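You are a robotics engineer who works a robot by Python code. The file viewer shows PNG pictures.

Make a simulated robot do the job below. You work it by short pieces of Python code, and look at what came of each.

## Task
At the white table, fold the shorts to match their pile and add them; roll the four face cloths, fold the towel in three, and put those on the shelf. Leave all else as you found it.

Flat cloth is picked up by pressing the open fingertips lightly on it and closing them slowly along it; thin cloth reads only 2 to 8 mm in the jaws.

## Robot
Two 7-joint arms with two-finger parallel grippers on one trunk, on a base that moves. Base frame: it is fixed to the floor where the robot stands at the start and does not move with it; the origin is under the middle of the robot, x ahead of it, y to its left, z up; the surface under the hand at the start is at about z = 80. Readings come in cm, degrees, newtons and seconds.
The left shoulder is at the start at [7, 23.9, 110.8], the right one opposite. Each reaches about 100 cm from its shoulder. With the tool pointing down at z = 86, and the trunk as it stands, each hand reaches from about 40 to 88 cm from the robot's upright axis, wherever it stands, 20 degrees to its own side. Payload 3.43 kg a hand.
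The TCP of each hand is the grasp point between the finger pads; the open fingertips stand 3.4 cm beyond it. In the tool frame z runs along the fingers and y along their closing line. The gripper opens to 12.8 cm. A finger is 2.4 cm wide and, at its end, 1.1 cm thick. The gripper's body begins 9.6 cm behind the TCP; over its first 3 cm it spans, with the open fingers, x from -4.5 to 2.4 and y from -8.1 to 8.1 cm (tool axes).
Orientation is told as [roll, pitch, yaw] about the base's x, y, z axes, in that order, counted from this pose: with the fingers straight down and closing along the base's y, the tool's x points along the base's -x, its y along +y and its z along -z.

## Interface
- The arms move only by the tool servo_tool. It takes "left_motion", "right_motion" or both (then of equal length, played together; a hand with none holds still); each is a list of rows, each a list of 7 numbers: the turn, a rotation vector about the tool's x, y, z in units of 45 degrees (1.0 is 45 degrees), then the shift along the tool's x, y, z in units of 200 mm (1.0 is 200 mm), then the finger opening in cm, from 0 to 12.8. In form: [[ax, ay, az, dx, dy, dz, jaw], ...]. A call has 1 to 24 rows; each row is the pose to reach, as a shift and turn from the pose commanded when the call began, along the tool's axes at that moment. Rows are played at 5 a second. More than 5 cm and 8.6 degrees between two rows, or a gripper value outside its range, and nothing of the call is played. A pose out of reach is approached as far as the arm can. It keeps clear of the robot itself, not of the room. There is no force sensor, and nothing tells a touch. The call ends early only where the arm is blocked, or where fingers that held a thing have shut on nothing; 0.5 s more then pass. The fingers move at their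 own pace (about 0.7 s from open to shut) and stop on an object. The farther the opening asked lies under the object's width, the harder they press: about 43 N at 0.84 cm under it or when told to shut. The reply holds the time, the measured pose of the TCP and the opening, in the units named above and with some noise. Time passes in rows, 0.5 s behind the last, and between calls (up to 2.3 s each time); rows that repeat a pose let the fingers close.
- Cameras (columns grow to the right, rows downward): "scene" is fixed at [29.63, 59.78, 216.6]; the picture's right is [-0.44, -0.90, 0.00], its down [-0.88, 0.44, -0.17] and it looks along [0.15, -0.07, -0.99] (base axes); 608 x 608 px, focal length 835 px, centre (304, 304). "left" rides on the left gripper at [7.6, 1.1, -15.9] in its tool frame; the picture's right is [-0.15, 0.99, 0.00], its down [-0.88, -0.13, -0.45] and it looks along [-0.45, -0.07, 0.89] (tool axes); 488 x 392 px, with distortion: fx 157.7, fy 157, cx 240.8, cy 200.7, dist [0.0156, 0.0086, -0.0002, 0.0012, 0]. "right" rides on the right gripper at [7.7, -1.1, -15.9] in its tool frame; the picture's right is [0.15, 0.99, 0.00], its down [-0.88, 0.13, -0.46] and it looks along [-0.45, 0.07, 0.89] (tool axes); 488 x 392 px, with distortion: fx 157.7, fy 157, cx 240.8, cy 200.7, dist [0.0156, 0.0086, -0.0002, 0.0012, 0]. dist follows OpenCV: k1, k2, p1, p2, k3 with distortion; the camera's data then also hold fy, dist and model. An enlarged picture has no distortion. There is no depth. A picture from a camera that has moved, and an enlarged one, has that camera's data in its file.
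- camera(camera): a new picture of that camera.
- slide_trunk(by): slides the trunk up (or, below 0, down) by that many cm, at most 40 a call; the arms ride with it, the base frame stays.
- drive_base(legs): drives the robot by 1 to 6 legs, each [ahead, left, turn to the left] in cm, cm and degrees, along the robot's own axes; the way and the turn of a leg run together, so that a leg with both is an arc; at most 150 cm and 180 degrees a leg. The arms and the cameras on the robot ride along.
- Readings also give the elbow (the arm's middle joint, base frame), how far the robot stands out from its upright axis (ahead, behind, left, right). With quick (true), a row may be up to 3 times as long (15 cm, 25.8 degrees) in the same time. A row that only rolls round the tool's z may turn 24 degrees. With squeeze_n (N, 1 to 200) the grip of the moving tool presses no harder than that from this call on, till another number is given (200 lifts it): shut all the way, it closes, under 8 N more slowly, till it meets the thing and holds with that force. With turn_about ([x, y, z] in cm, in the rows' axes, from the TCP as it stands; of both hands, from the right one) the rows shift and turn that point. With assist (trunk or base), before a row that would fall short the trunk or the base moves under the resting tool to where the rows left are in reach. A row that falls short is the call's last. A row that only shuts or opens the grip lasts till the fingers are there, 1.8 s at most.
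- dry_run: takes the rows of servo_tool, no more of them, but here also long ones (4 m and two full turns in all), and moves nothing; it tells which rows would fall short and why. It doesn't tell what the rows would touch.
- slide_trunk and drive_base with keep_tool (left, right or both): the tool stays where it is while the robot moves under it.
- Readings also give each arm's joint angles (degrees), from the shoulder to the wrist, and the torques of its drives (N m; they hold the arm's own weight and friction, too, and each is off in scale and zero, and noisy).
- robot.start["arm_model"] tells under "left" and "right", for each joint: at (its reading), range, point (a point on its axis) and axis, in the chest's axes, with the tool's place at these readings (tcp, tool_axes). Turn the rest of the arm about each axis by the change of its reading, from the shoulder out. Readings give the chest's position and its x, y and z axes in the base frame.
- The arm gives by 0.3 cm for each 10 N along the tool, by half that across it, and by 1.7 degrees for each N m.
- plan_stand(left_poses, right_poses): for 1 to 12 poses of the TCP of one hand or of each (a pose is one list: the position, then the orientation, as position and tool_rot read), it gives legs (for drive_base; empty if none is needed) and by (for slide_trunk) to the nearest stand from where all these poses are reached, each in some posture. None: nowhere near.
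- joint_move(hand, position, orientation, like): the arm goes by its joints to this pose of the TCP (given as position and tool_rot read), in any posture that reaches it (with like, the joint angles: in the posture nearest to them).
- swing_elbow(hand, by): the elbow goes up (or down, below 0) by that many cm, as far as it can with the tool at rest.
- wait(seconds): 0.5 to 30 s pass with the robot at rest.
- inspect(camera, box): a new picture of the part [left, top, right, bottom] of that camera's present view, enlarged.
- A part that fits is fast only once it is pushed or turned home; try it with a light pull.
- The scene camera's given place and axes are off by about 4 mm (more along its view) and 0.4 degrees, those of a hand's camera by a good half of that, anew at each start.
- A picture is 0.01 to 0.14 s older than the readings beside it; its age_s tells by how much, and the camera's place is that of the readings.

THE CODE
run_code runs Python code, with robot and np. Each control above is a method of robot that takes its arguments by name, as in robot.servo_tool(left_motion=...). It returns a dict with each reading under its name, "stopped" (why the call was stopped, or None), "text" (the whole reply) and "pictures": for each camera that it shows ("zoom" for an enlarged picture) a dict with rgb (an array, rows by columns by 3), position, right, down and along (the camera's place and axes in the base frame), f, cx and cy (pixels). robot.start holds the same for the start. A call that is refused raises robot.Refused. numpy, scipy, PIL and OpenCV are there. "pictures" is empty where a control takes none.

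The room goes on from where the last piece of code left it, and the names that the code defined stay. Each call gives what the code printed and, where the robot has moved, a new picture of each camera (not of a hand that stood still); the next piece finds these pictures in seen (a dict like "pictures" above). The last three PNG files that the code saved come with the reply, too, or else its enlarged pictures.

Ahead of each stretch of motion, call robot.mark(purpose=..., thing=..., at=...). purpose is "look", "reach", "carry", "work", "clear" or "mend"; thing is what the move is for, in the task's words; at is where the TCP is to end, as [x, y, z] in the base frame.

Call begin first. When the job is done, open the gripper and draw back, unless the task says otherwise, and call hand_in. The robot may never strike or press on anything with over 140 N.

Request:
begin()

```text
The code runs in /workdir/runs/start0.
time_s: 0.0
left_position: [40.94, 42.3, 96.38]
left_tool_rot: [-0.1, 0.0, 0.0]
left_finger_gap: 12.8
left_joint angles: [115.2, 80.0, -100.6, 129.8, 102.3, -98.1, 50.2]
left_joint torques: [10.92, -7.4, 10.34, -1.33, -0.03, -0.17, 0.09]
left_elbow: [16.8, 65.6, 114.8]
right_position: [59.99, 5.34, 102.02]
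right_tool_rot: [-0.1, 0.1, 0.0]
right_finger_gap: 12.8
right_joint angles: [102.4, 7.7, -84.6, 83.0, -78.7, 98.3, -103.3]
right_joint torques: [26.49, 1.37, 6.53, 0.09, -0.52, 0.08, -0.39]
right_elbow: [48.8, -26.4, 120.3]
trunk travel left (down, up): [-58.8, 35.2]
robot x, y, heading: [0.33, 0.15, -0.0]
stands out: [65.0, 30.0, 73.0, 33.0]
chest position: [0.4, 0.22, 110.79]
chest axes: [[1.0, 0.0, -0.0036], [0.0, 1.0, -0.002], [0.0036, 0.002, 1.0]]
at 0 s; pictures: scene, right, left
```

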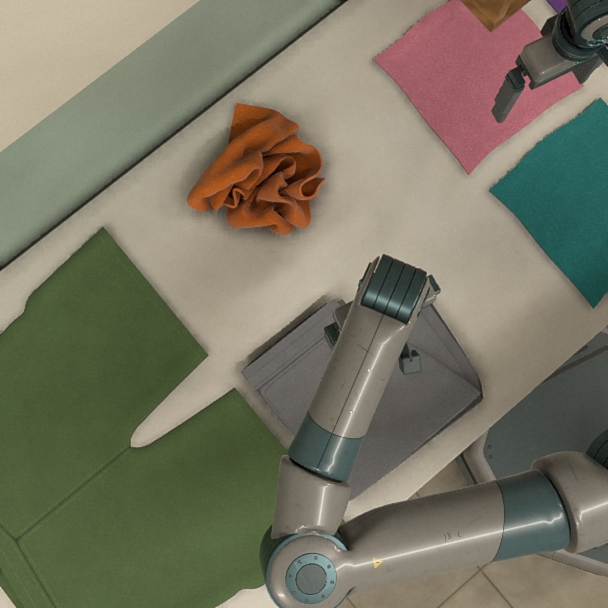

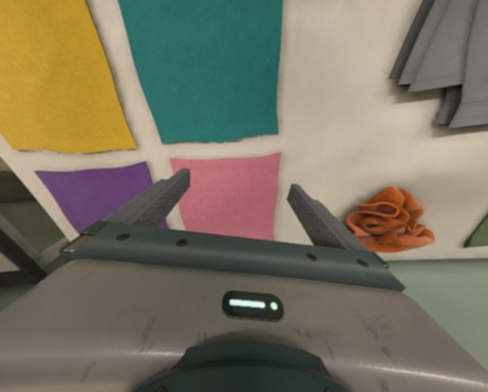

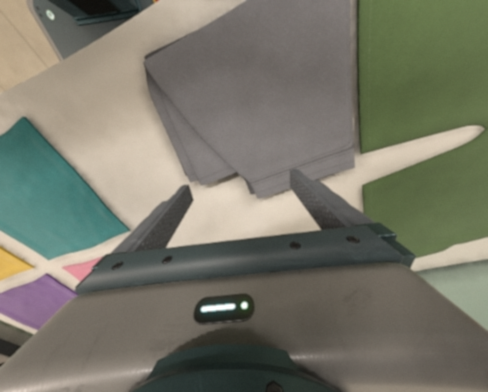

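```python
import json
print(robot.start.keys())
print(robot.start['text'])
print(json.dumps(robot.start['arm_model'],indent=0,default=str)[:5000])
for k,v in robot.start['pictures'].items():
    print(k,{a:(b if a!='rgb' else b.shape) for a,b in v.items()})
print([m for m in dir(robot) if not m.startswith('_')])
import os; print(os.getcwd(), os.listdir('.'))
```

```text
dict_keys(['stopped', 'text', 'time_s', 'left_position', 'left_tool_rot', 'left_finger_gap', 'left_joint angles', 'left_joint torques', 'left_elbow', 'right_position', 'right_tool_rot', 'right_finger_gap', 'right_joint angles', 'right_joint torques', 'right_elbow', 'trunk travel left (down, up)', 'robot x, y, heading', 'stands out', 'chest position', 'chest axes', 'pictures', 'arm_model'])
time_s: 0.0
left_position: [40.94, 42.3, 96.38]
left_tool_rot: [-0.1, 0.0, 0.0]
left_finger_gap: 12.8
left_joint angles: [115.2, 80.0, -100.6, 129.8, 102.3, -98.1, 50.2]
left_joint torques: [10.92, -7.4, 10.34, -1.33, -0.03, -0.17, 0.09]
left_elbow: [16.8, 65.6, 114.8]
right_position: [59.99, 5.34, 102.02]
right_tool_rot: [-0.1, 0.1, 0.0]
right_finger_gap: 12.8
right_joint angles: [102.4, 7.7, -84.6, 83.0, -78.7, 98.3, -103.3]
right_joint torques: [26.49, 1.37, 6.53, 0.09, -0.52, 0.08, -0.39]
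right_elbow: [48.8, -26.4, 120.3]
trunk travel left (down, up): [-58.8, 35.2]
robot x, y, heading: [0.33, 0.15, -0.0]
stands out: [65.0, 30.0, 73.0, 33.0]
chest position: [0.4, 0.22, 110.79]
chest axes: [[1.0, 0.0, -0.0036], [0.0, 1.0, -0.002], [0.0036, 0.002, 1.0]]
{
"left": {
"at": [
115.19,
80.04,
-100.61,
129.79,
102.3,
-98.08,
50.2
],
"range": [
[
-66.0,
170.0
],
[
-23.0,
147.0
],
[
-147.0,
147.0
],
[
2.0,
144.0
],
[
-164.0,
164.0
],
[
-115.0,
115.0
],
[
-172.0,
172.0
]
],
"point": [
[
6.6,
16.11,
0.09
],
[
6.6,
23.73,
0.11
],
[
8.6,
36.38,
1.09
],
[
16.4,
65.36,
4.18
],
[
25.6,
59.27,
6.42
],
[
40.08,
41.85,
9.68
],
[
40.12,
41.87,
4.18
]
],
"axis": [
[
0.0,
-1.0,
-0.002
],
[
-0.429,
-0.0018,
0.9033
],
[
-0.1562,
-0.9848,
-0.0761
],
[
0.2578,
0.0337,
-0.9656
],
[
-0.6327,
0.7612,
-0.1423
],
[
-0.7684,
-0.64,
-0.0069
],
[
-0.0065,
-0.003,
1.0
]
],
"slides": [
false,
false,
false,
false,
false,
false,
false
],
"tcp": [
40.23,
41.92,
-13.92
],
"tool_axes": [
[
-1.0,
0.0002,
-0.0065
],
[
0.0002,
1.0,
0.003
],
[
0.0065,
0.003,
-1.0
]
]
},
"right": {
"at": [
102.39,
7.68,
-84.59,
82.97,
-78.67,
98.35,
-103.3
],
"range": [
[
-66.0,
170.0
],
[
-23.0,
147.0
],
[
-147.0,
147.0
],
[
2.0,
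144.0
],
[
-164.0,
164.0
],
[
-115.0,
115.0
],
[
-172.0,
172.0
]
],
"point": [
[
6.6,
-16.55,
0.03
],
[
6.6,
-24.16,
0.01
],
[
19.03,
-25.88,
2.79
],
[
48.39,
-26.68,
9.67
],
[
53.92,
-17.14,
11.92
],
[
59.11,
4.89,
15.32
],
[
59.14,
4.9,
9.82
]
],
"axis": [
[
0.0,
-1.0,
-0.002
],
[
0.2182,
0.0019,
-0.9759
],
[
0.9672,
-0.134,
0.216
],
[
-0.2295,
-0.0953,
0.9686
],
[
0.2268,
0.9626,
0.1485
],
[
-0.9732,
0.23,
-0.0051
],
[
0.0058,
0.002,
-1.0
]
],
"slides": [
false,
false,
false,
false,
false,
false,
false
],
"tcp": [
59.24,
4.94,
-8.28
],
"tool_axes": [
[
-1.0,
0.0,
-0.0058
],
[
0.0,
1.0,
0.002
],
[
0.0058,
0.002,
-1.0
]
]
}
}
scene {'position': array([ 29.63,  59.78, 216.6 ]), 'right': array([-0.4416, -0.8972,  0.    ]), 'down': array([-0.8848,  0.4354, -0.1659]), 'along': array([ 0.1488, -0.0732, -0.9861]), 'f': 835.1, 'cx': 304.0, 'cy': 304.0, 'age_s': 0.065, 'rgb': (608, 608, 3)}
right {'position': array([ 52.45,   4.21, 118.04]), 'right': array([-0.1473,  0.9891, -0.0033]), 'down': array([0.8806, 0.1327, 0.4548]), 'along': array([ 0.4503,  0.064 , -0.8906]), 'f': 157.7, 'cx': 240.8, 'cy': 200.7, 'fy': 157.0, 'dist': array([ 0.0156,  0.0086, -0.0002,  0.0012,  0.    ]), 'model': 'radial', 'age_s': 0.016, 'rgb': (392, 488, 3)}
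left {'position': array([ 33.29,  43.51, 112.37]), 'right': array([ 0.1454,  0.9894, -0.0025]), 'down': array([ 0.8807, -0.1282,  0.456 ]), 'along': array([ 0.4509, -0.0685, -0.8899]), 'f': 157.7, 'cx': 240.8, 'cy': 200.7, 'fy': 157.0, 'dist': array([ 0.0156,  0.0086, -0.0002,  0.0012,  0.    ]), 'model': 'radial', 'age_s': 0.048, 'rgb': (392, 488, 3)}
['Refused', 'start']
/workdir/runs/start0 ['now.json', '.link', '.new', '.mark', '.shown', 'printed.txt', 'pics']
at 0 s; pictures: none, as the robot has not moved
```

```python
import cv2, numpy as np
from PIL import Image, ImageDraw
from scipy.spatial.transform import Rotation as Rot
def proj(pic,P):
    P=np.asarray(P,float); d=P-np.array(pic['position'])
    x=d@np.array(pic['right']); y=d@np.array(pic['down']); z=d@np.array(pic['along'])
    zz=np.where(z>1e-6,z,1e-6)
    x=x/zz; y=y/zz
    if pic.get('dist') is not None:
        k1,k2,p1,p2,k3=pic['dist']; r2=x*x+y*y
        f=1+k1*r2+k2*r2*r2+k3*r2**3
        x,y=x*f+2*p1*x*y+p2*(r2+2*x*x), y*f+p1*(r2+2*y*y)+2*p2*x*y
    u=pic['f']*x+pic['cx']; v=pic.get('fy',pic['f'])*y+pic['cy']
    u=np.where(z>1e-6,u,-1e4)
    return np.stack([u,v],-1)
def ray(pic,u,v):
    x=(u-pic['cx'])/pic['f']; y=(v-pic['cy'])/pic.get('fy',pic['f'])
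    if pic.get('dist') is not None:
        K=np.array([[pic['f'],0,pic['cx']],[0,pic.get('fy',pic['f']),pic['cy']],[0,0,1.]])
        x,y=cv2.undistortPointsIter(np.array([[[u,v]]],float),K,np.array(pic['dist'],float),None,None,(cv2.TERM_CRITERIA_COUNT|cv2.TERM_CRITERIA_EPS,50,1e-9))[0,0]
    d=x*np.array(pic['right'])+y*np.array(pic['down'])+np.array(pic['along'])
    return d/np.linalg.norm(d)
def unproj(pic,u,v,z=80.):
    d=ray(pic,u,v); o=np.array(pic['position']); return o+d*(z-o[2])/d[2]
def triang(obs):
    A=np.zeros((3,3)); b=np.zeros(3)
    for pic,u,v in obs:
        d=ray(pic,u,v); M=np.eye(3)-np.outer(d,d); A+=M; b+=M@np.array(pic['position'])
    P=np.linalg.solve(A,b)
    return P,[float(np.linalg.norm(np.cross(ray(p,u,v),P-np.array(p['position'])))) for p,u,v in obs]
def ortho(pic,xr,yr,z=80.,s=8,grid=10,name=None):
    # up = +x, left = +y
    xs=np.arange(xr[1],xr[0],-1/s); ys=np.arange(yr[1],yr[0],-1/s)
    X,Y=np.meshgrid(xs,ys,indexing='ij')
    uv=proj(pic,np.stack([X,Y,np.full_like(X,z)],-1)).astype(np.float32)
    im=cv2.remap(np.ascontiguousarray(pic['rgb']),uv[...,0],uv[...,1],cv2.INTER_CUBIC)
    if grid:
        ov=im.copy()
        for x in np.arange(np.ceil(xr[0]/grid)*grid,xr[1],grid):
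            r=int(round((xr[1]-x)*s)); cv2.line(ov,(0,r),(im.shape[1],r),(0,255,255),1)
        for y in np.arange(np.ceil(yr[0]/grid)*grid,yr[1],grid):
            c=int(round((yr[1]-y)*s)); cv2.line(ov,(c,0),(c,im.shape[0]),(0,255,255),1)
        im=cv2.addWeighted(im,0.72,ov,0.28,0)
        for x in np.arange(np.ceil(xr[0]/grid)*grid,xr[1],grid):
            r=int(round((xr[1]-x)*s)); cv2.putText(im,'%g'%x,(2,r-2),0,0.42,(255,255,0),1,cv2.LINE_AA)
        for y in np.arange(np.ceil(yr[0]/grid)*grid,yr[1],grid):
            c=int(round((yr[1]-y)*s)); cv2.putText(im,'%g'%y,(c+2,12),0,0.42,(255,255,0),1,cv2.LINE_AA)
    if name: Image.fromarray(im).save(name)
    return im
S0=robot.start['pictures']
ortho(S0['scene'],(0,110),(-20,120),name='o_scene.png',s=7)
ortho(S0['right'],(10,120),(-80,80),name='o_right.png',s=6)
ortho(S0['left'],(0,110),(-50,130),name='o_left.png',s=6)
```

```text
at 0 s; pictures: o_scene.png, o_right.png, o_left.png
```

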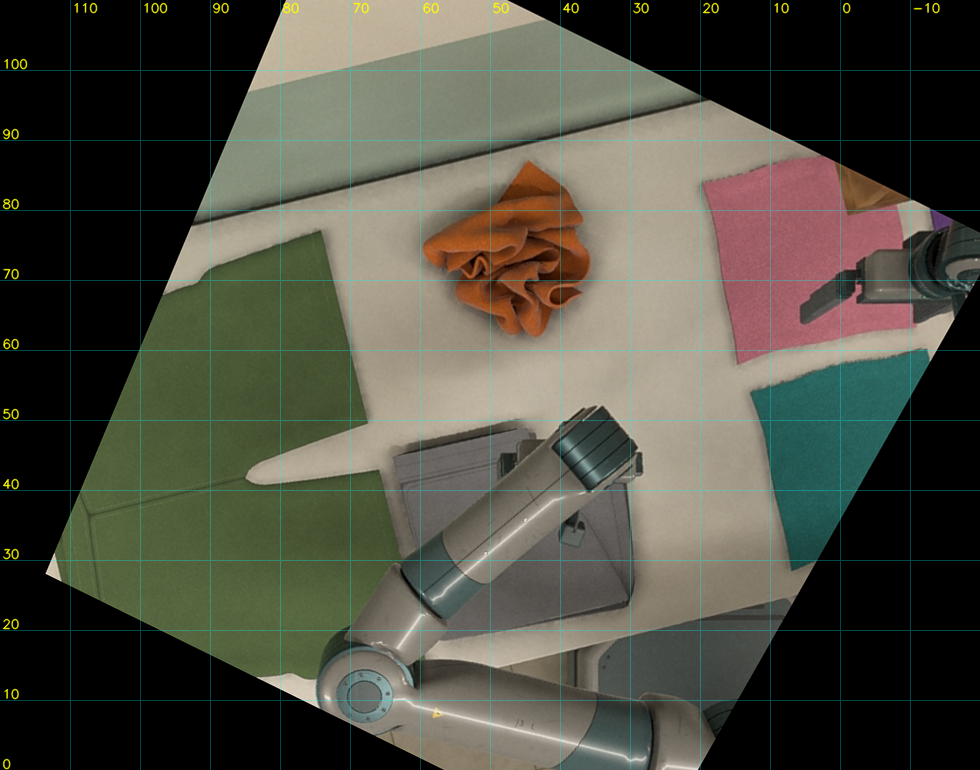

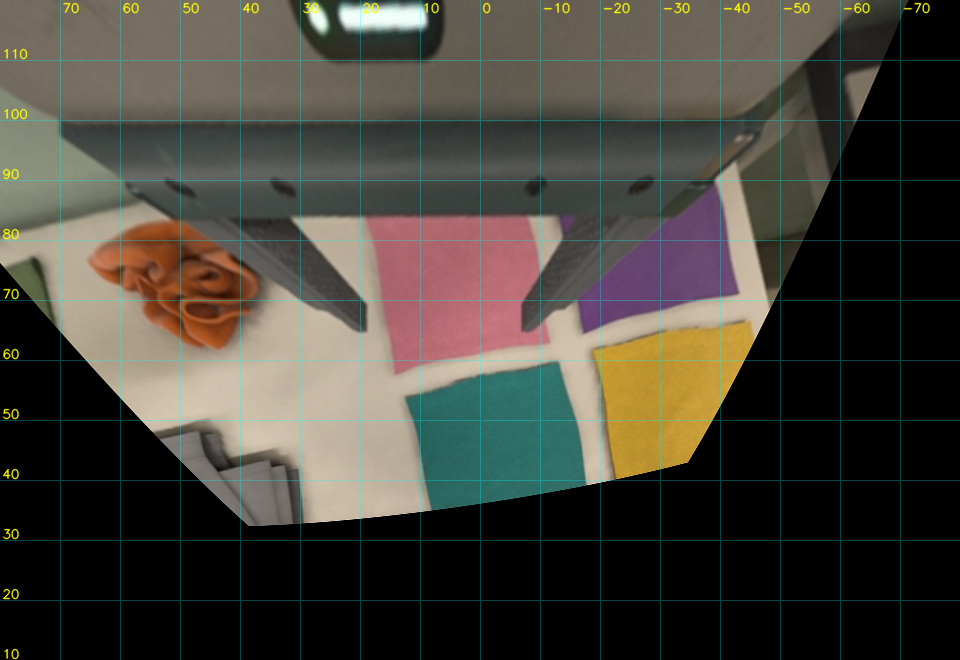

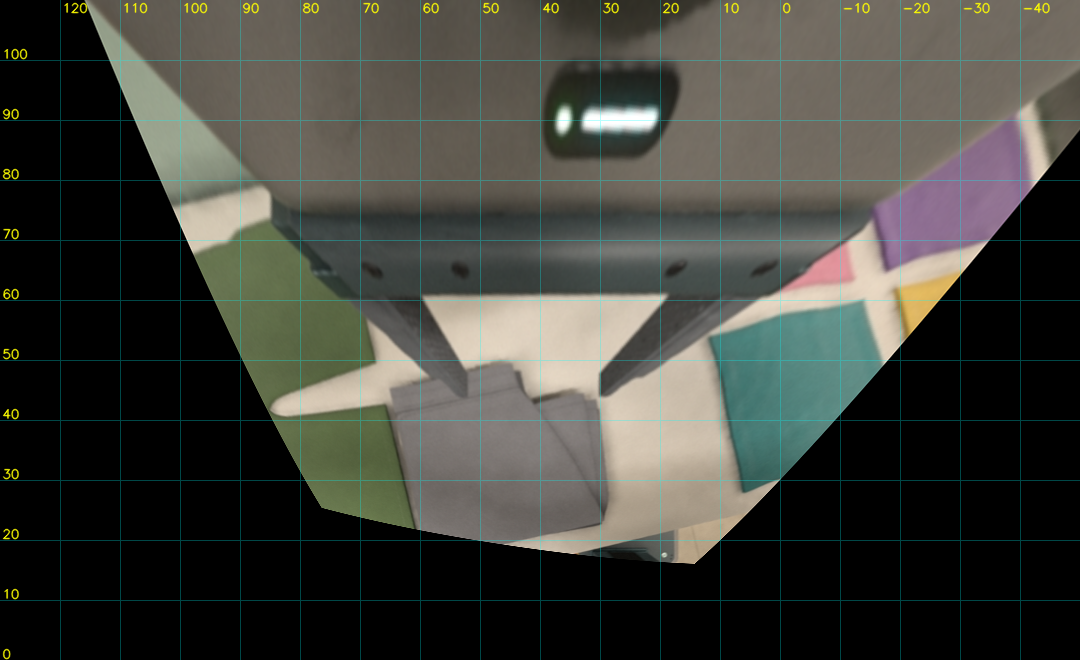

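```python
def zoom(cam,box,name=None):
    r=robot.inspect(camera=cam,box=list(box)); p=r['pictures']['zoom']
    if name: Image.fromarray(p['rgb']).save(name)
    return p
z1=zoom('scene',(220,260,500,540),'z1.png')
z2=zoom('scene',(400,0,608,208),'z2.png')
z3=zoom('scene',(170,80,350,260),'z3.png')
print({a:(b if a!='rgb' else b.shape) for a,b in z1.items()})
```

```text
{'position': array([ 29.63,  59.78, 216.6 ]), 'right': array([-0.4416, -0.8972,  0.    ]), 'down': array([-0.8848,  0.4354, -0.1659]), 'along': array([ 0.1488, -0.0732, -0.9861]), 'f': 1813.4, 'cx': 182.4, 'cy': 95.5, 'age_s': 0.065, 'rgb': (608, 608, 3)}
at 0 s; pictures: z1.png, z2.png, z3.png
```

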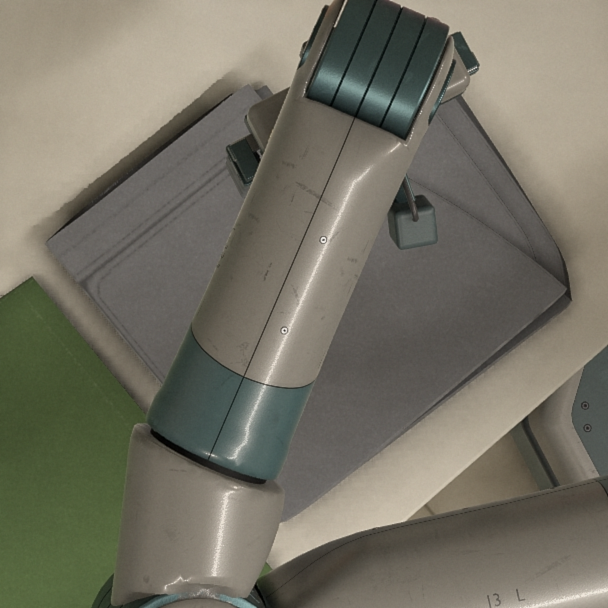

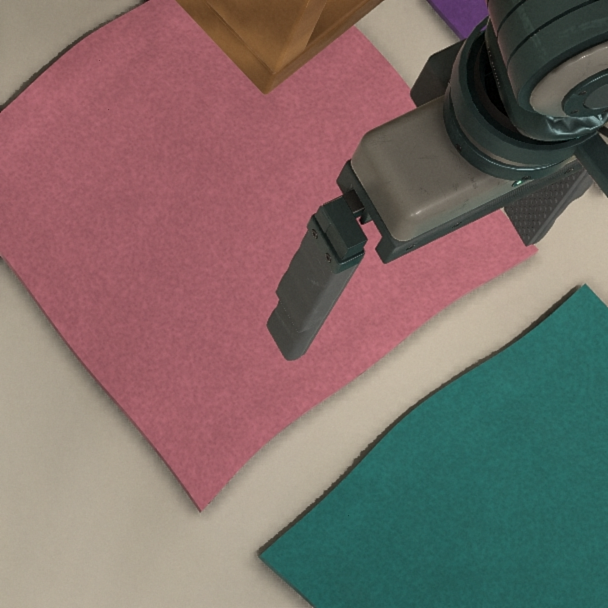

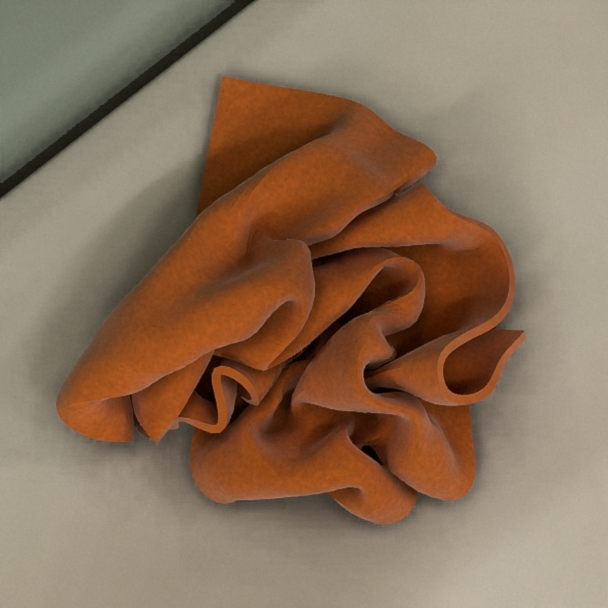

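```python
z4=zoom('left',(120,0,380,220),'z4.png')
z5=zoom('right',(0,130,160,330),'z5.png')
z6=zoom('right',(360,0,488,150),'z6.png')
print({a:(b if a!='rgb' else b.shape) for a,b in z4.items()})
```

```text
{'position': array([ 33.29,  43.51, 112.37]), 'right': array([ 0.1454,  0.9894, -0.0025]), 'down': array([ 0.8807, -0.1282,  0.456 ]), 'along': array([ 0.4509, -0.0685, -0.8899]), 'f': 290.7, 'cx': 228.4, 'cy': 355.9, 'age_s': 0.048, 'rgb': (392, 488, 3)}
at 0 s; pictures: z4.png, z5.png, z6.png
```

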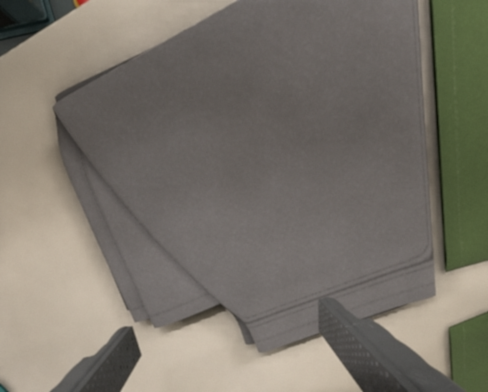

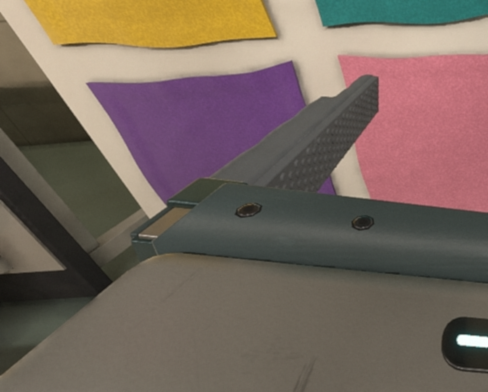

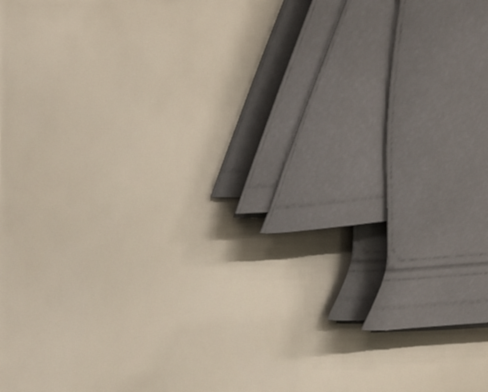

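```python
z7=zoom('scene',(440,0,560,120),'z7.png')
z8=zoom('right',(0,100,110,290),'z8.png')
z9=zoom('left',(0,220,140,392),'z9.png')
```

```text
at 0 s; pictures: z7.png, z8.png, z9.png
```

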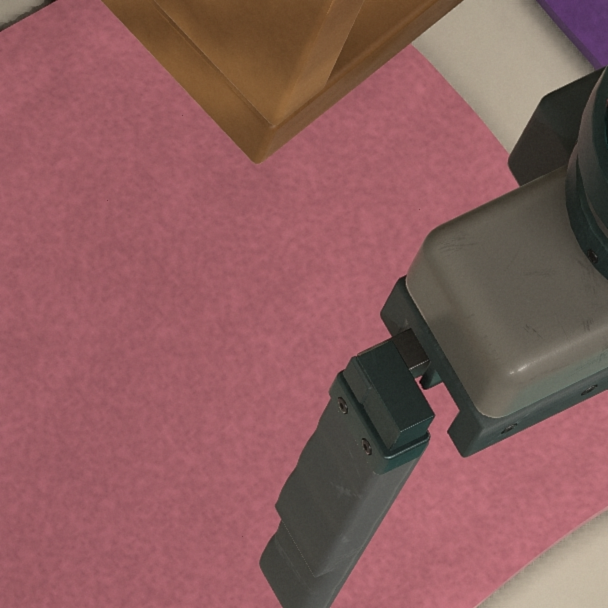

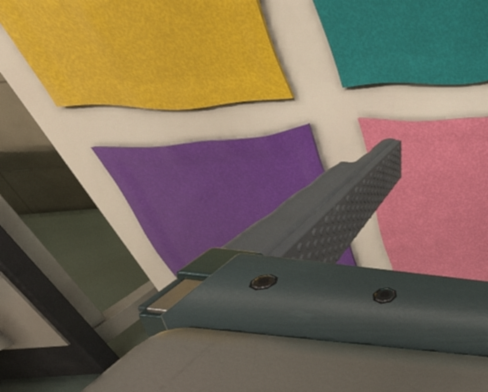

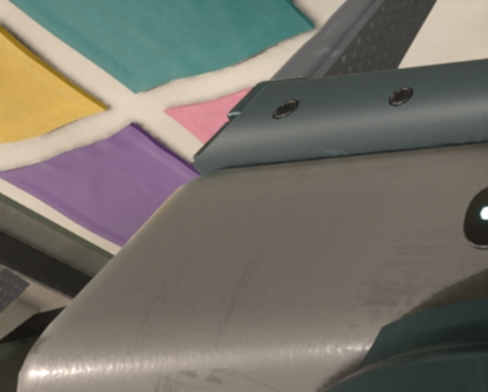

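```python
import time
R0=np.diag([-1.,1,-1])
def rpy2R(r): return Rot.from_euler('xyz',r,degrees=True).as_matrix()@R0
def R2rpy(R): return Rot.from_matrix(R@R0.T).as_euler('xyz',degrees=True)
def Rz(a): return Rot.from_euler('z',a,degrees=True).as_matrix()
def Ry(a): return Rot.from_euler('y',a,degrees=True).as_matrix()
def Rx(a): return Rot.from_euler('x',a,degrees=True).as_matrix()
LAST=dict(robot.start)
CMD={}
def sync(r=None,hands=('left','right')):
    r=r or LAST
    for h in hands:
        j=CMD[h][2] if h in CMD else r[h+'_finger_gap']
        CMD[h]=(np.array(r[h+'_position'],float),rpy2R(r[h+'_tool_rot']),j)
sync()
def ang(Ra,Rb): return np.degrees(Rot.from_matrix(Ra.T@Rb).magnitude())
def rows_of(start,poses):
    p0,Rs,_=start; out=[]
    for p,R,j in poses:
        rv=Rot.from_matrix(Rs.T@R).as_rotvec(degrees=True)/45.
        d=Rs.T@(np.asarray(p)-p0)/20.
        out.append([float(x) for x in (*rv,*d,np.clip(j,0,12.8))])
    return out
def slerp(Ra,Rb,t): return Ra@Rot.from_rotvec(Rot.from_matrix(Ra.T@Rb).as_rotvec()*t).as_matrix()
def lerp(a,b,t): return (np.asarray(a[0])*(1-t)+np.asarray(b[0])*t, slerp(a[1],b[1],t), a[2]*(1-t)+b[2]*t)
def seg(a,b,v=4.,w=7.5,n=None,ease=True):
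    d=np.linalg.norm(np.asarray(b[0])-np.asarray(a[0])); an=ang(a[1],b[1])
    if n is None:
        n=max(1,int(np.ceil(max(d/v,an/w)*(1.15 if ease else 1))))
    ts=np.arange(1,n+1)/n
    if ease: ts=ts-0.15*np.sin(2*np.pi*ts)/(2*np.pi)
    return [lerp(a,b,t) for t in ts]
def path(start,wps,v=4.,w=7.5,n=None,smooth=0.0):
    """polyline through waypoints, corners rounded by `smooth` cm, resampled evenly"""
    pts=[start]+list(wps); dense=[start]
    for a,b in zip(pts[:-1],pts[1:]):
        d=max(np.linalg.norm(np.asarray(b[0])-np.asarray(a[0])),ang(a[1],b[1])*v/w,0.2)
        dense+=seg(a,b,n=int(np.ceil(d/0.2)),ease=False)
    P=np.array([q[0] for q in dense])
    k=int(smooth/0.2)
    if k>1:
        Q=P.copy()
        for i in range(len(P)):
            m=min(k,i,len(P)-1-i); Q[i]=P[i-m:i+m+1].mean(0)
        P=Q
    c=[0.]
    for i in range(1,len(dense)):
        c.append(c[-1]+max(np.linalg.norm(P[i]-P[i-1])/v,ang(dense[i-1][1],dense[i][1])/w,1e-3))
    c=np.array(c)
    if n is None: n=max(1,int(np.ceil(c[-1]*1.1)))
    ts=np.arange(1,n+1)/n; ts=ts-0.1*np.sin(2*np.pi*ts)/(2*np.pi)
    out=[]
    for t in ts*c[-1]:
        i=min(np.searchsorted(c,t,side='left'),len(c)-1); i=max(i,1); f=float(np.clip((t-c[i-1])/(c[i]-c[i-1]),0,1))
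        out.append(lerp((P[i-1],dense[i-1][1],dense[i-1][2]),(P[i],dense[i][1],dense[i][2]),f))
    return out
def both(lw,rw,**k):
    n=max(len(path(CMD['left'],lw,**k)),len(path(CMD['right'],rw,**k)))
    return path(CMD['left'],lw,n=n,**k),path(CMD['right'],rw,n=n,**k)
def show(r=None,hands=('left','right')):
    r=r or LAST
    for h in hands:
        print(h,r[h+'_position'],r[h+'_tool_rot'],'gap',r[h+'_finger_gap'],'err',np.round(np.array(r[h+'_position'])-CMD[h][0],2),round(ang(CMD[h][1],rpy2R(r[h+'_tool_rot'])),1),'q',r[h+'_joint angles'],'elb',r[h+'_elbow'])
    print('t',r['time_s'],'base',r['robot x, y, heading'],'chest',r['chest position'],'stopped',r['stopped'])
def play(L=None,R=None,quiet=False,**kw):
    global LAST
    n=max(len(L or []),len(R or []))
    if L: L=L+[L[-1]]*(n-len(L))
    if R: R=R+[R[-1]]*(n-len(R))
    nch=int(np.ceil(n/24)); sz=int(np.ceil(n/nch))
    for i in range(0,n,sz):
        a={}
        if L: a['left_motion']=rows_of(CMD['left'],L[i:i+sz])
        if R: a['right_motion']=rows_of(CMD['right'],R[i:i+sz])
        r=robot.servo_tool(**a,**kw); LAST=r
        if L: CMD['left']=L[i:i+sz][-1]
        if R: CMD['right']=R[i:i+sz][-1]
        if r['stopped']:
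            print('STOPPED',r['text']); show(r); sync(r,[h for h,x in (('left',L),('right',R)) if x]); raise RuntimeError('stopped')
    if not quiet: show(r,[h for h,x in (('left',L),('right',R)) if x])
    return r
def dry(L=None,R=None):
    a={}
    def thin(X):
        if len(X)<=24: return X
        idx=np.unique(np.round(np.linspace(0,len(X)-1,24)).astype(int)); return [X[i] for i in idx]
    n=max(len(L or []),len(R or []))
    if L: a['left_motion']=rows_of(CMD['left'],thin(L+[L[-1]]*(n-len(L))))
    if R: a['right_motion']=rows_of(CMD['right'],thin(R+[R[-1]]*(n-len(R))))
    r=robot.dry_run(**a); print(r['text']); return r
Rl=(np.array([38.,-12,120]),rpy2R([0,-60,14]),12.8)
Ll=(np.array([36.,62,122]),rpy2R([0,-15,50]),12.8)
L,R=both([Ll],[Rl])
print(len(L)); d=dry(L,R)
```

```text
10
left hand would fall short: row 6, 7, 8, 9, 10 (row 6: joint 1, 6 at its end (1 is at the shoulder); short by 1.9 cm and 3.0 degrees; another posture of the arm reaches the last pose; with assist the robot looks for a place from which the rows are in reach)
right hand would fall short: row 8, 9, 10 (row 8: joint 4 at its end (1 is at the shoulder); short by 1.2 cm and 2.0 degrees; the last pose is in reach with the trunk moved by -10.0 cm; with assist the robot looks for a place from which the rows are in reach)
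at 0 s; pictures: scene
```

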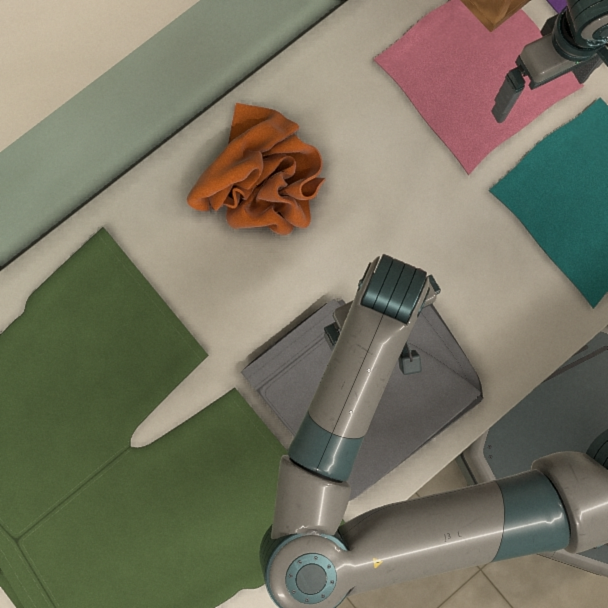

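```python
from scipy.optimize import least_squares
AM=robot.start['arm_model']
def rodr(a,t):
    a=a/np.linalg.norm(a); K=np.array([[0,-a[2],a[1]],[a[2],0,-a[0]],[-a[1],a[0],0]])
    return np.eye(3)+np.sin(t)*K+(1-np.cos(t))*K@K
_M={h:dict(at=np.array(AM[h]['at']),pt=np.array(AM[h]['point']),ax=np.array(AM[h]['axis']),tcp=np.array(AM[h]['tcp']),Rt=np.array(AM[h]['tool_axes']).T,rng=np.array(AM[h]['range'])) for h in AM}
def fk_c(h,q,full=False):
    m=_M[h]; Rr=np.eye(3); t=np.zeros(3); pts=[]; axs=[]
    for i in range(7):
        pts.append(Rr@m['pt'][i]+t); axs.append(Rr@m['ax'][i])
        Ri=rodr(m['ax'][i],np.radians(q[i]-m['at'][i])); ti=m['pt'][i]-Ri@m['pt'][i]
        t=Rr@ti+t; Rr=Rr@Ri
    p=Rr@m['tcp']+t; Rt=Rr@m['Rt']
    return (p,Rt,np.array(pts),np.array(axs)) if full else (p,Rt)
def chest_now(r=None):
    r=r or LAST
    return np.array(r['chest position'],float),np.array(r['chest axes'],float).T
def chest_at(x,y,hd,z): return np.array([x,y,z],float),Rz(hd)
def ik(h,p,R,q0,chest=None,it=60,center=0.02):
    c,Rc=chest or chest_now()
    pc=Rc.T@(np.asarray(p)-c); Rcc=Rc.T@R; m=_M[h]; q=np.array(q0,float)
    lo,hi=m['rng'][:,0]+1,m['rng'][:,1]-1; mid=(lo+hi)/2; half=(hi-lo)/2
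    for k in range(it):
        pp,RR,pts,axs=fk_c(h,q,True)
        e=np.r_[(pc-pp)/30.,Rot.from_matrix(Rcc@RR.T).as_rotvec()]
        J=np.vstack([np.cross(axs,pp-pts).T/30.,axs.T])
        act=np.ones(7)
        for _ in range(3):
            Ja=J*act; Jp=Ja.T@np.linalg.inv(Ja@Ja.T+1e-4*np.eye(6))
            s=(q-mid)/half; g=-center*(s**7*8+s*0.3)*(1 if k<it-8 else 0)
            dq=Jp@e+(np.eye(7)-Jp@Ja)@(g*act)
            dq=np.degrees(dq); mx=np.abs(dq).max()
            if mx>12: dq*=12/mx
            bad=((q+dq<lo)&(q<=lo+1e-6))|((q+dq>hi)&(q>=hi-1e-6))
            if not (bad&(act>0)).any(): break
            act[bad]=0
        q=np.clip(q+dq,lo,hi)
    pp,RR,pts,axs=fk_c(h,q,True)
    return q,float(np.linalg.norm(pp-pc)),ang(RR,Rcc),(Rc@pts.T).T+c
def margin(h,q):
    r=_M[h]['rng']; m=np.minimum(q-r[:,0],r[:,1]-q); return round(float(m.min())),int(m.argmin())+1
def track(h,poses,q0=None,chest=None,verbose=True,every=1):
    q=np.array(q0 if q0 is not None else LAST[h+'_joint angles'],float); worst=0; mm=(999,0)
    for i,(p,R,j) in enumerate(poses):
        q,ep,er,pts=ik(h,p,R,q,chest,it=25)
        worst=max(worst,ep,er/3); mm=min(mm,margin(h,q))
        if verbose and (i%every==0 or i==len(poses)-1): print(i,np.round(p),np.round(q),'err',round(ep,1),round(er,1),'m',margin(h,q),'elb',np.round(pts[3]),'wr',np.round(pts[5]))
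    return q,round(worst,2),mm
for h in ('left','right'):
    p,R,pts,axs=fk_c(h,np.zeros(7),True); print(h,np.round(p,1),np.round(R,2)); print(np.round(pts,1)); print(np.round(axs,2))
for cand in [([48,-8,118],[0,-50,5]),([45,-5,115],[0,-55,0]),([50,0,116],[0,-55,-10])]:
    print(cand,track('right',path(CMD['right'],[(np.array(cand[0],float),rpy2R(cand[1]),12.8)]),verbose=False))
for cand in [([45,70,116],[0,0,40]),([42,75,112],[0,-10,50]),([45,70,110],[0,0,30])]:
    print(cand,track('left',path(CMD['left'],[(np.array(cand[0],float),rpy2R(cand[1]),12.8)]),verbose=False))
```

```text
left [   7.    23.9 -100. ] [[-1.  0.  0.]
 [ 0.  1.  0.]
 [-0.  0. -1.]]
[[  6.6  16.1   0.1]
 [  6.6  23.7   0.1]
 [  6.7  23.8 -12.7]
 [ 10.   23.8 -42.7]
 [  6.8  23.8 -53.5]
 [  6.9  23.9 -76.4]
 [  6.9  23.9 -81.9]]
[[ 0. -1. -0.]
 [ 1. -0.  0.]
 [-0. -0.  1.]
 [-0. -1. -0.]
 [-0. -0.  1.]
 [-0. -1. -0.]
 [-0. -0.  1.]]
right [   7.   -24.  -100.1] [[-1.  0.  0.]
 [ 0.  1.  0.]
 [-0.  0. -1.]]
[[  6.6 -16.6   0. ]
 [  6.6 -24.2   0. ]
 [  6.6 -24.1 -12.8]
 [ 10.  -24.1 -42.8]
 [  6.8 -24.  -53.6]
 [  6.9 -24.  -76.5]
 [  6.9 -24.  -82. ]]
[[ 0. -1. -0.]
 [-1. -0. -0.]
 [ 0.  0. -1.]
 [ 0. -1. -0.]
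 [ 0.  0. -1.]
 [ 0. -1. -0.]
 [ 0.  0. -1.]]
([48, -8, 118], [0, -50, 5]) (array([135.70875565,  30.30487065, -91.72966789, 137.05293976,
       -96.37265975,  86.36116992, -76.38016462]), np.float64(0.0), (7, 4))
([45, -5, 115], [0, -55, 0]) (array([139.75873228,  18.81488515, -96.14238527, 142.53919804,
       -99.22629398,  89.19268018, -55.94195784]), np.float64(0.0), (1, 4))
([50, 0, 116], [0, -55, -10]) (array([ 140.42177653,    8.67841321, -101.77080548,  126.91404499,
        -96.80646905,   89.77218286,  -55.13035317]), np.float64(0.0), (17, 4))
([45, 70, 116], [0, 0, 40]) (array([ 159.39985405,   70.45103914, -138.42160361,   70.99545773,
        102.07744314, -114.        ,   33.90921203]), np.float64(0.0), (1, 6))
([42, 75, 112], [0, -10, 50]) (array([ 166.25817453,   82.86544727, -135.47800995,   80.79312021,
         84.8083651 , -114.        ,   41.51130587]), 0.38, (1, 1))
([45, 70, 110], [0, 0, 30]) (array([ 148.62317363,   78.07494096, -125.49342246,   77.75738194,
         95.79352049, -114.        ,   27.29670741]), np.float64(0.0), (1, 6))
at 0 s; pictures: none, as the robot has not moved
```

```python
Rl=(np.array([50.,-2,116]),rpy2R([0,-65,-5]),12.8)
Ll=(np.array([45.,72,108]),rpy2R([0,-5,30]),12.8)
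L,R=both([Ll],[Rl])
print(track('left',L,verbose=False),track('right',R,verbose=False))
d=dry(L,R)
if 'short' not in d['text']:
    robot.mark(purpose='look',thing='shelf and shorts',at=[50,-2,116])
    play(L,R)
```

```text
(array([ 127.93940892,   83.20261494,  -99.54853776,   80.55706998,
         87.16350803, -114.        ,   25.78776272]), np.float64(0.0), (1, 6)) (array([ 141.15485026,   10.22083821, -104.84116823,  136.25624043,
       -108.98838648,   91.77407164,  -49.72440768]), np.float64(0.0), (8, 4))
every row is in reach
left [44.85, 71.91, 108.2] [0.1, -4.8, 29.9] gap 12.8 err [-0.15 -0.09  0.2 ] 0.2 q [120.7, 83.5, -90.0, 81.5, 86.1, -116.3, 26.2] elb [14.0, 66.1, 114.9]
right [49.87, -2.11, 116.06] [0.3, -64.9, -5.4] gap 12.8 err [-0.13 -0.11  0.06] 0.2 q [135.2, 12.0, -98.5, 137.0, -109.7, 99.3, -52.0] elb [37.3, -29.7, 140.7]
t 3.4 base [0.33, 0.15, -0.0] chest [0.29, 0.25, 110.74] stopped None
at 3 s; pictures: scene, right, left
```

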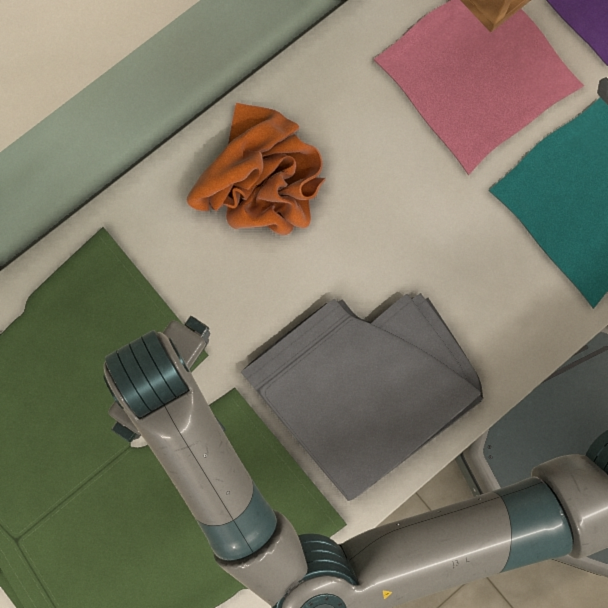

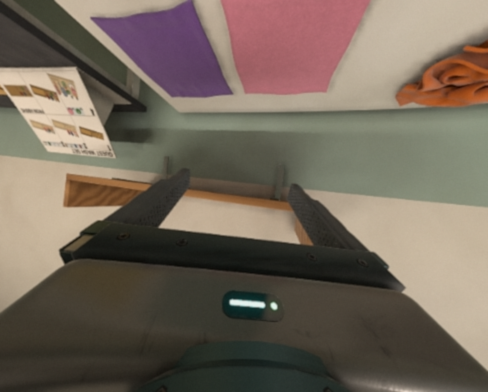

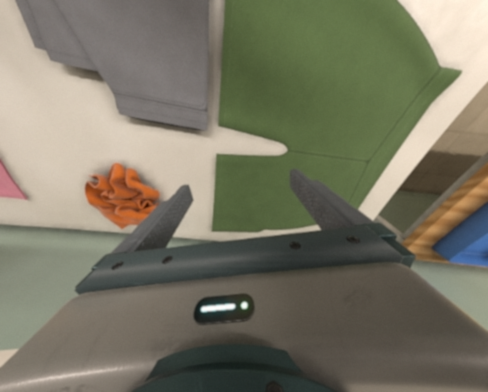

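```python
V1=dict(seen)
def zoomr(cam,box,name,rot=True,sc=2):
    p=zoom(cam,box); im=p['rgb'][::-1,::-1] if rot else p['rgb']
    Image.fromarray(np.ascontiguousarray(im)).resize((im.shape[1]*sc,im.shape[0]*sc),Image.LANCZOS).save(name); return p
za=zoomr('right',(40,100,340,300),'za.png')
zb=zoomr('right',(0,60,125,165),'zb.png')
zc=zoomr('left',(250,0,488,280),'zc.png')
```

```text
at 3 s; pictures: za.png, zb.png, zc.png
```

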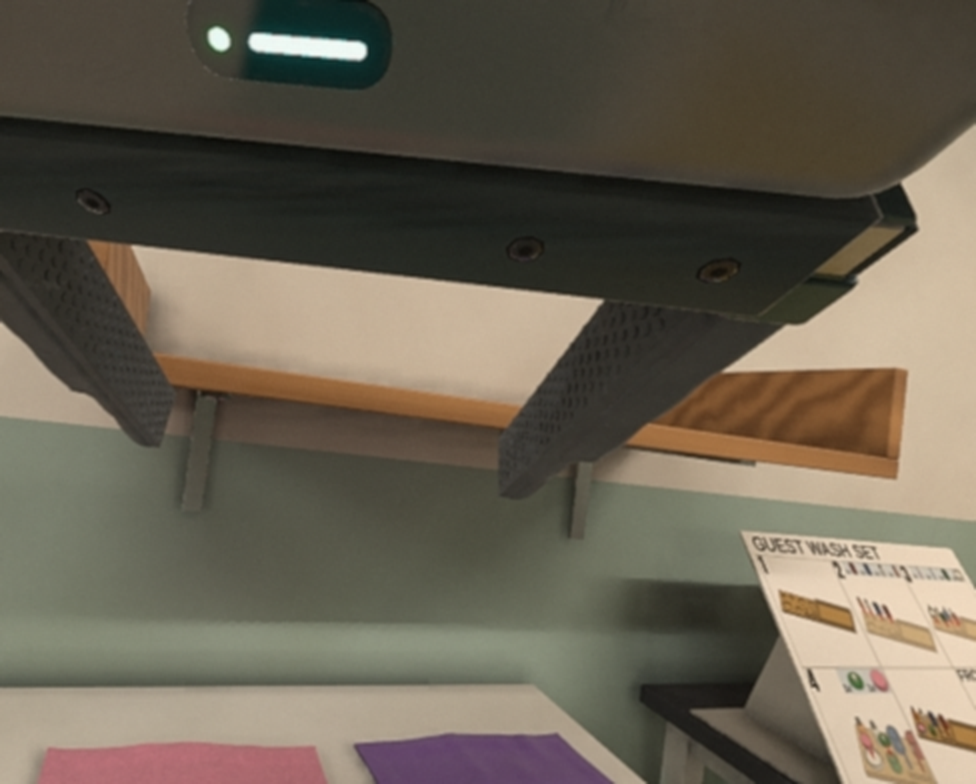

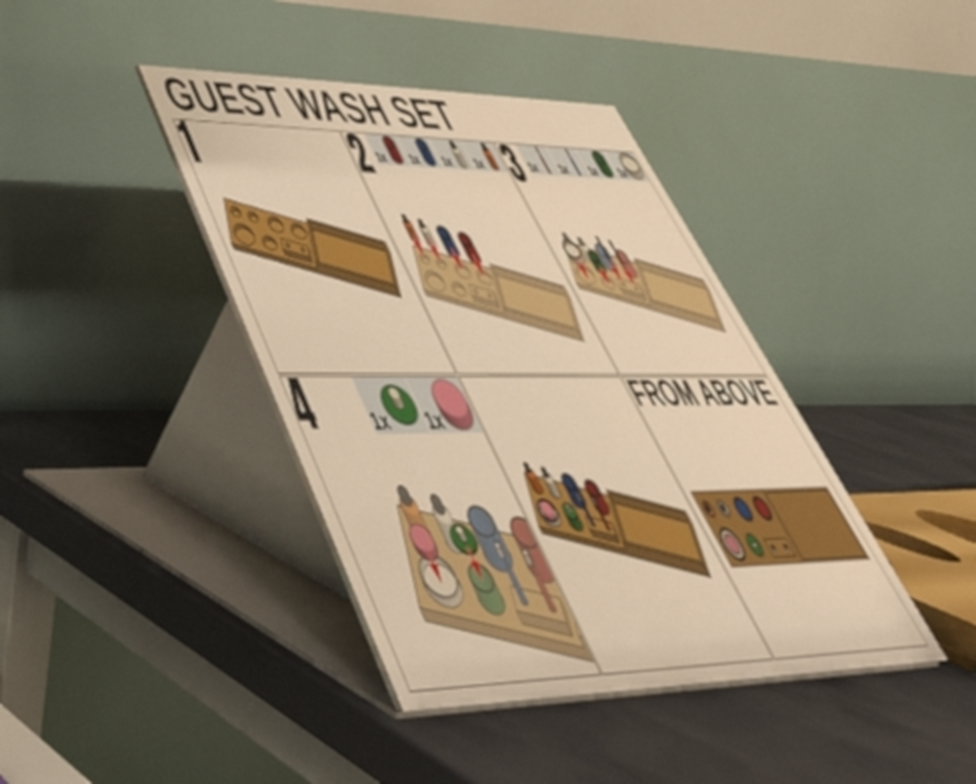

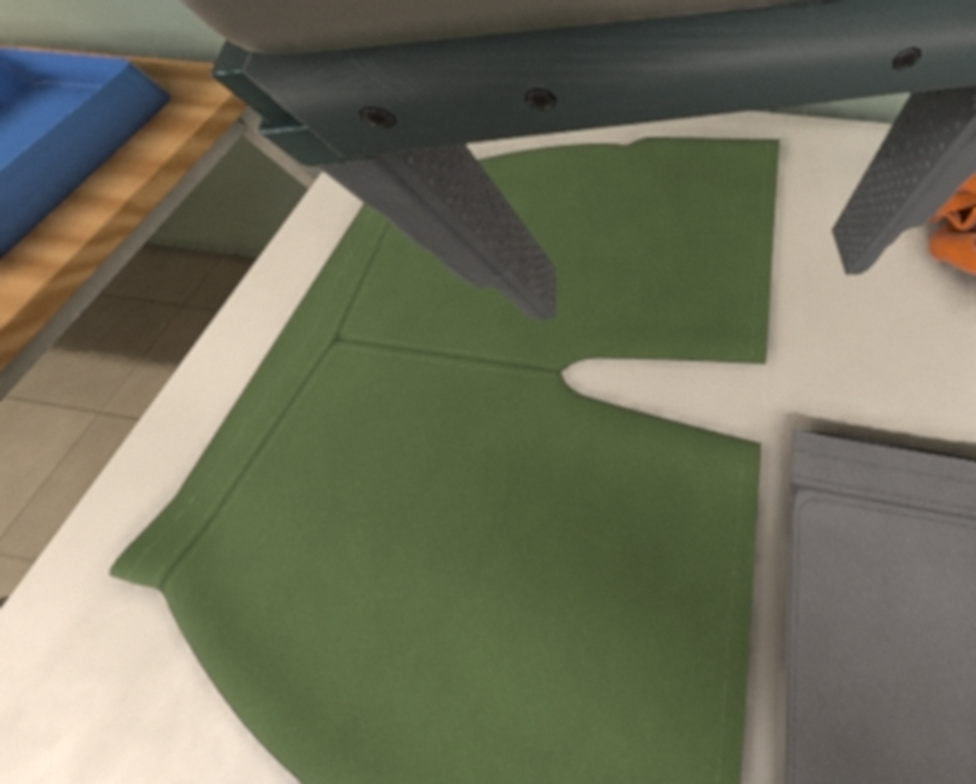

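```python
sc=V1['scene']
g=cv2.cvtColor(sc['rgb'],cv2.COLOR_RGB2GRAY).astype(float)
# far edge: transition from dark line to table
pts=[]
for u in range(10,335,8):
    v0=268-(u-0)*(268-2)/345.
    col=g[max(int(v0)-8,0):int(v0)+12,u]; i=col.argmin(); 
    hi=col[i+4:i+7].mean() if i+5<len(col) else None
    if hi is None: continue
    th=(col[i]+hi)/2; k=i
    while col[k]<th: k+=1
    v=max(int(v0)-8,0)+k-1+(th-col[k-1])/(col[k]-col[k-1]); pts.append(unproj(sc,u,v))
pts=np.array(pts); c=np.polyfit(pts[:,1],pts[:,0],1); TH=np.degrees(np.arctan(-c[0])); print('heading',TH,'u far',c[1]*np.cos(np.radians(TH)))
RT=Rz(TH)
def T2B(p): return RT@np.array(p,float)
def B2T(p): return RT.T@np.array(p,float)
def picT(pic):
    q=dict(pic)
    for k in ('position','right','down','along'): q[k]=RT.T@np.array(pic[k])
    return q
def orthoT(pic,ur,vr,**k): return ortho(picT(pic),ur,vr,**k)
orthoT(sc,(15,105),(-15,110),name='o1.png',s=8)
orthoT(V1['left'],(15,105),(20,135),name='o2.png',s=8)
# shelf: board front edge points in za (rotated, x2)
def zpix(p,x,y,sc=2,rot=True):
    h,w=p['rgb'].shape[:2]; u=(x+.5)/sc-.5; v=(y+.5)/sc-.5
    return (w-1-u,h-1-v) if rot else (u,v)
for nm,(x,y) in dict(fr_bot=(897,477),fr_top=(899,459),panel_top=(906,371),front_top_mid=(300,374),front_bot_mid=(300,403),left_top=(155,352)).items():
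    d=B2T(ray(za,*zpix(za,x,y))); o=B2T(za['position'])
    print(nm,[np.round(o+d*(uu-o[0])/d[0],1) for uu in (66,70,74,78)])
d=B2T(ray(z7,259,163)); o=B2T(z7['position']); print('scene corner',[np.round(o+d*(zz-o[2])/d[2],1) for zz in (112,116,120,124)])
```

```text
heading 13.69299554293382 u far 97.46395873430299
fr_bot [array([ 66. , -76.3, 116.4]), array([ 70. , -84. , 116.5]), array([ 74. , -91.6, 116.5]), array([ 78. , -99.3, 116.6])]
fr_top [array([ 66. , -76.4, 118.2]), array([ 70. , -84. , 118.4]), array([ 74. , -91.7, 118.7]), array([ 78. , -99.3, 118.9])]
panel_top [array([ 66. , -76.1, 126.8]), array([ 70. , -83.8, 128. ]), array([ 74. , -91.4, 129.2]), array([ 78. , -99. , 130.4])]
front_top_mid [array([ 66. , -16.6, 117.9]), array([ 70. , -17.4, 118.1]), array([ 74. , -18.2, 118.3]), array([ 78. , -19.1, 118.5])]
front_bot_mid [array([ 66. , -16.8, 115.9]), array([ 70. , -17.7, 115.9]), array([ 74. , -18.6, 115.9]), array([ 78. , -19.4, 115.9])]
left_top [array([ 66. ,  -7.1, 117.9]), array([ 70. ,  -6.9, 118.1]), array([ 74. ,  -6.6, 118.4]), array([ 78. ,  -6.4, 118.6])]
scene corner [array([ 68.7,  -3.3, 112. ]), array([ 67.7,  -1.2, 116. ]), array([ 66.8,   0.9, 120. ]), array([ 65.8,   3. , 124. ])]
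at 3 s; pictures: o1.png, o2.png
```

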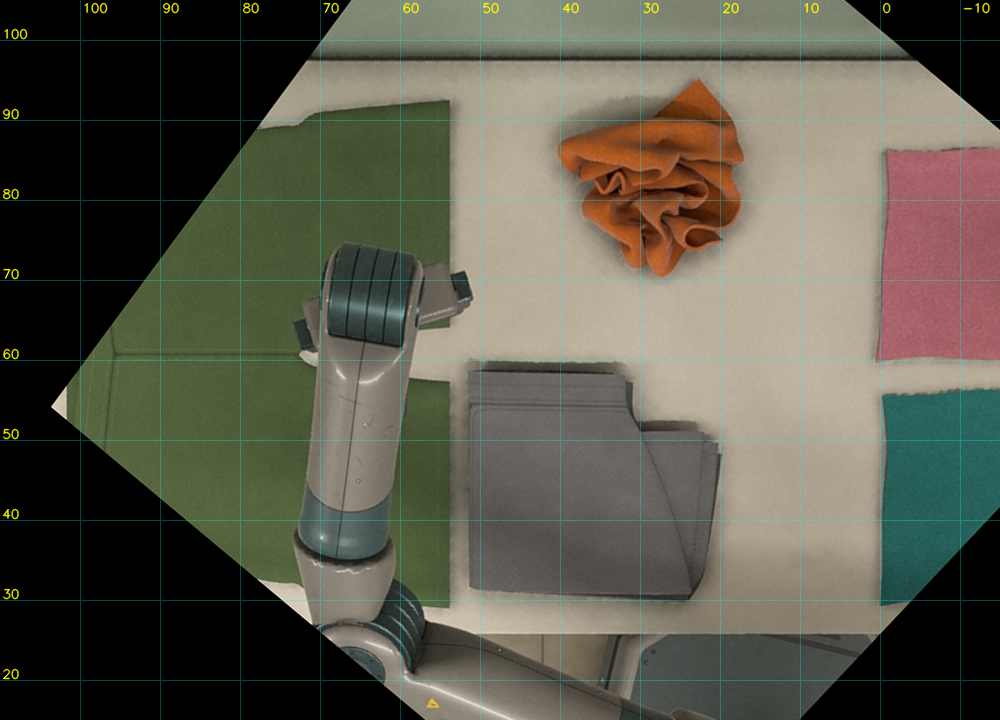

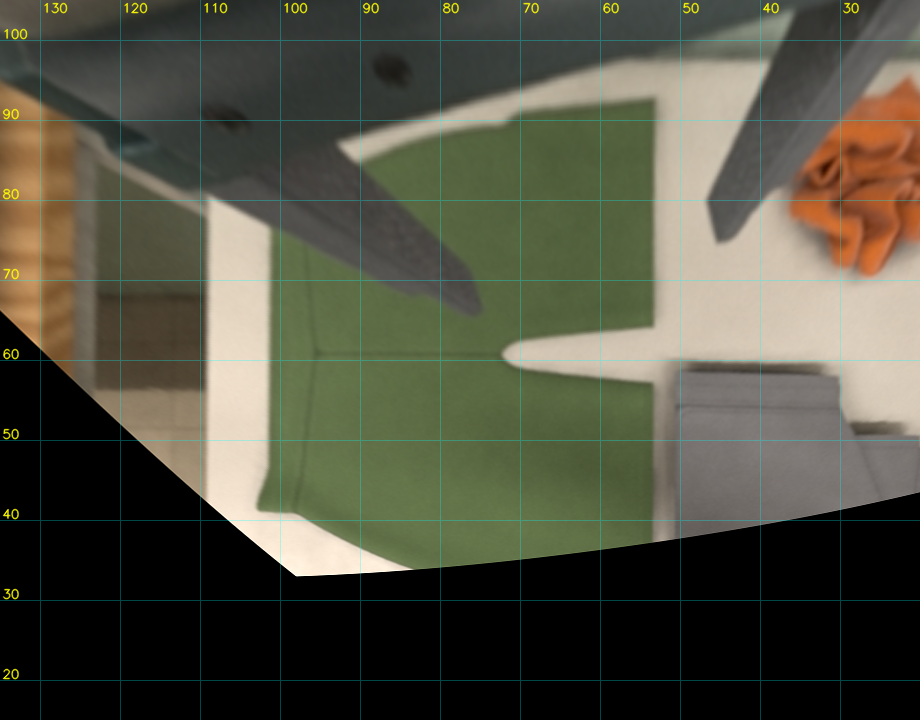

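```python
zp=zoom('scene',(230,275,500,515),'zp.png')
zq=zoomr('left',(10,0,230,150),'zq.png')
zr=zoom('scene',(0,200,260,460),'zr.png')
```

```text
at 3 s; pictures: zp.png, zq.png, zr.png
```

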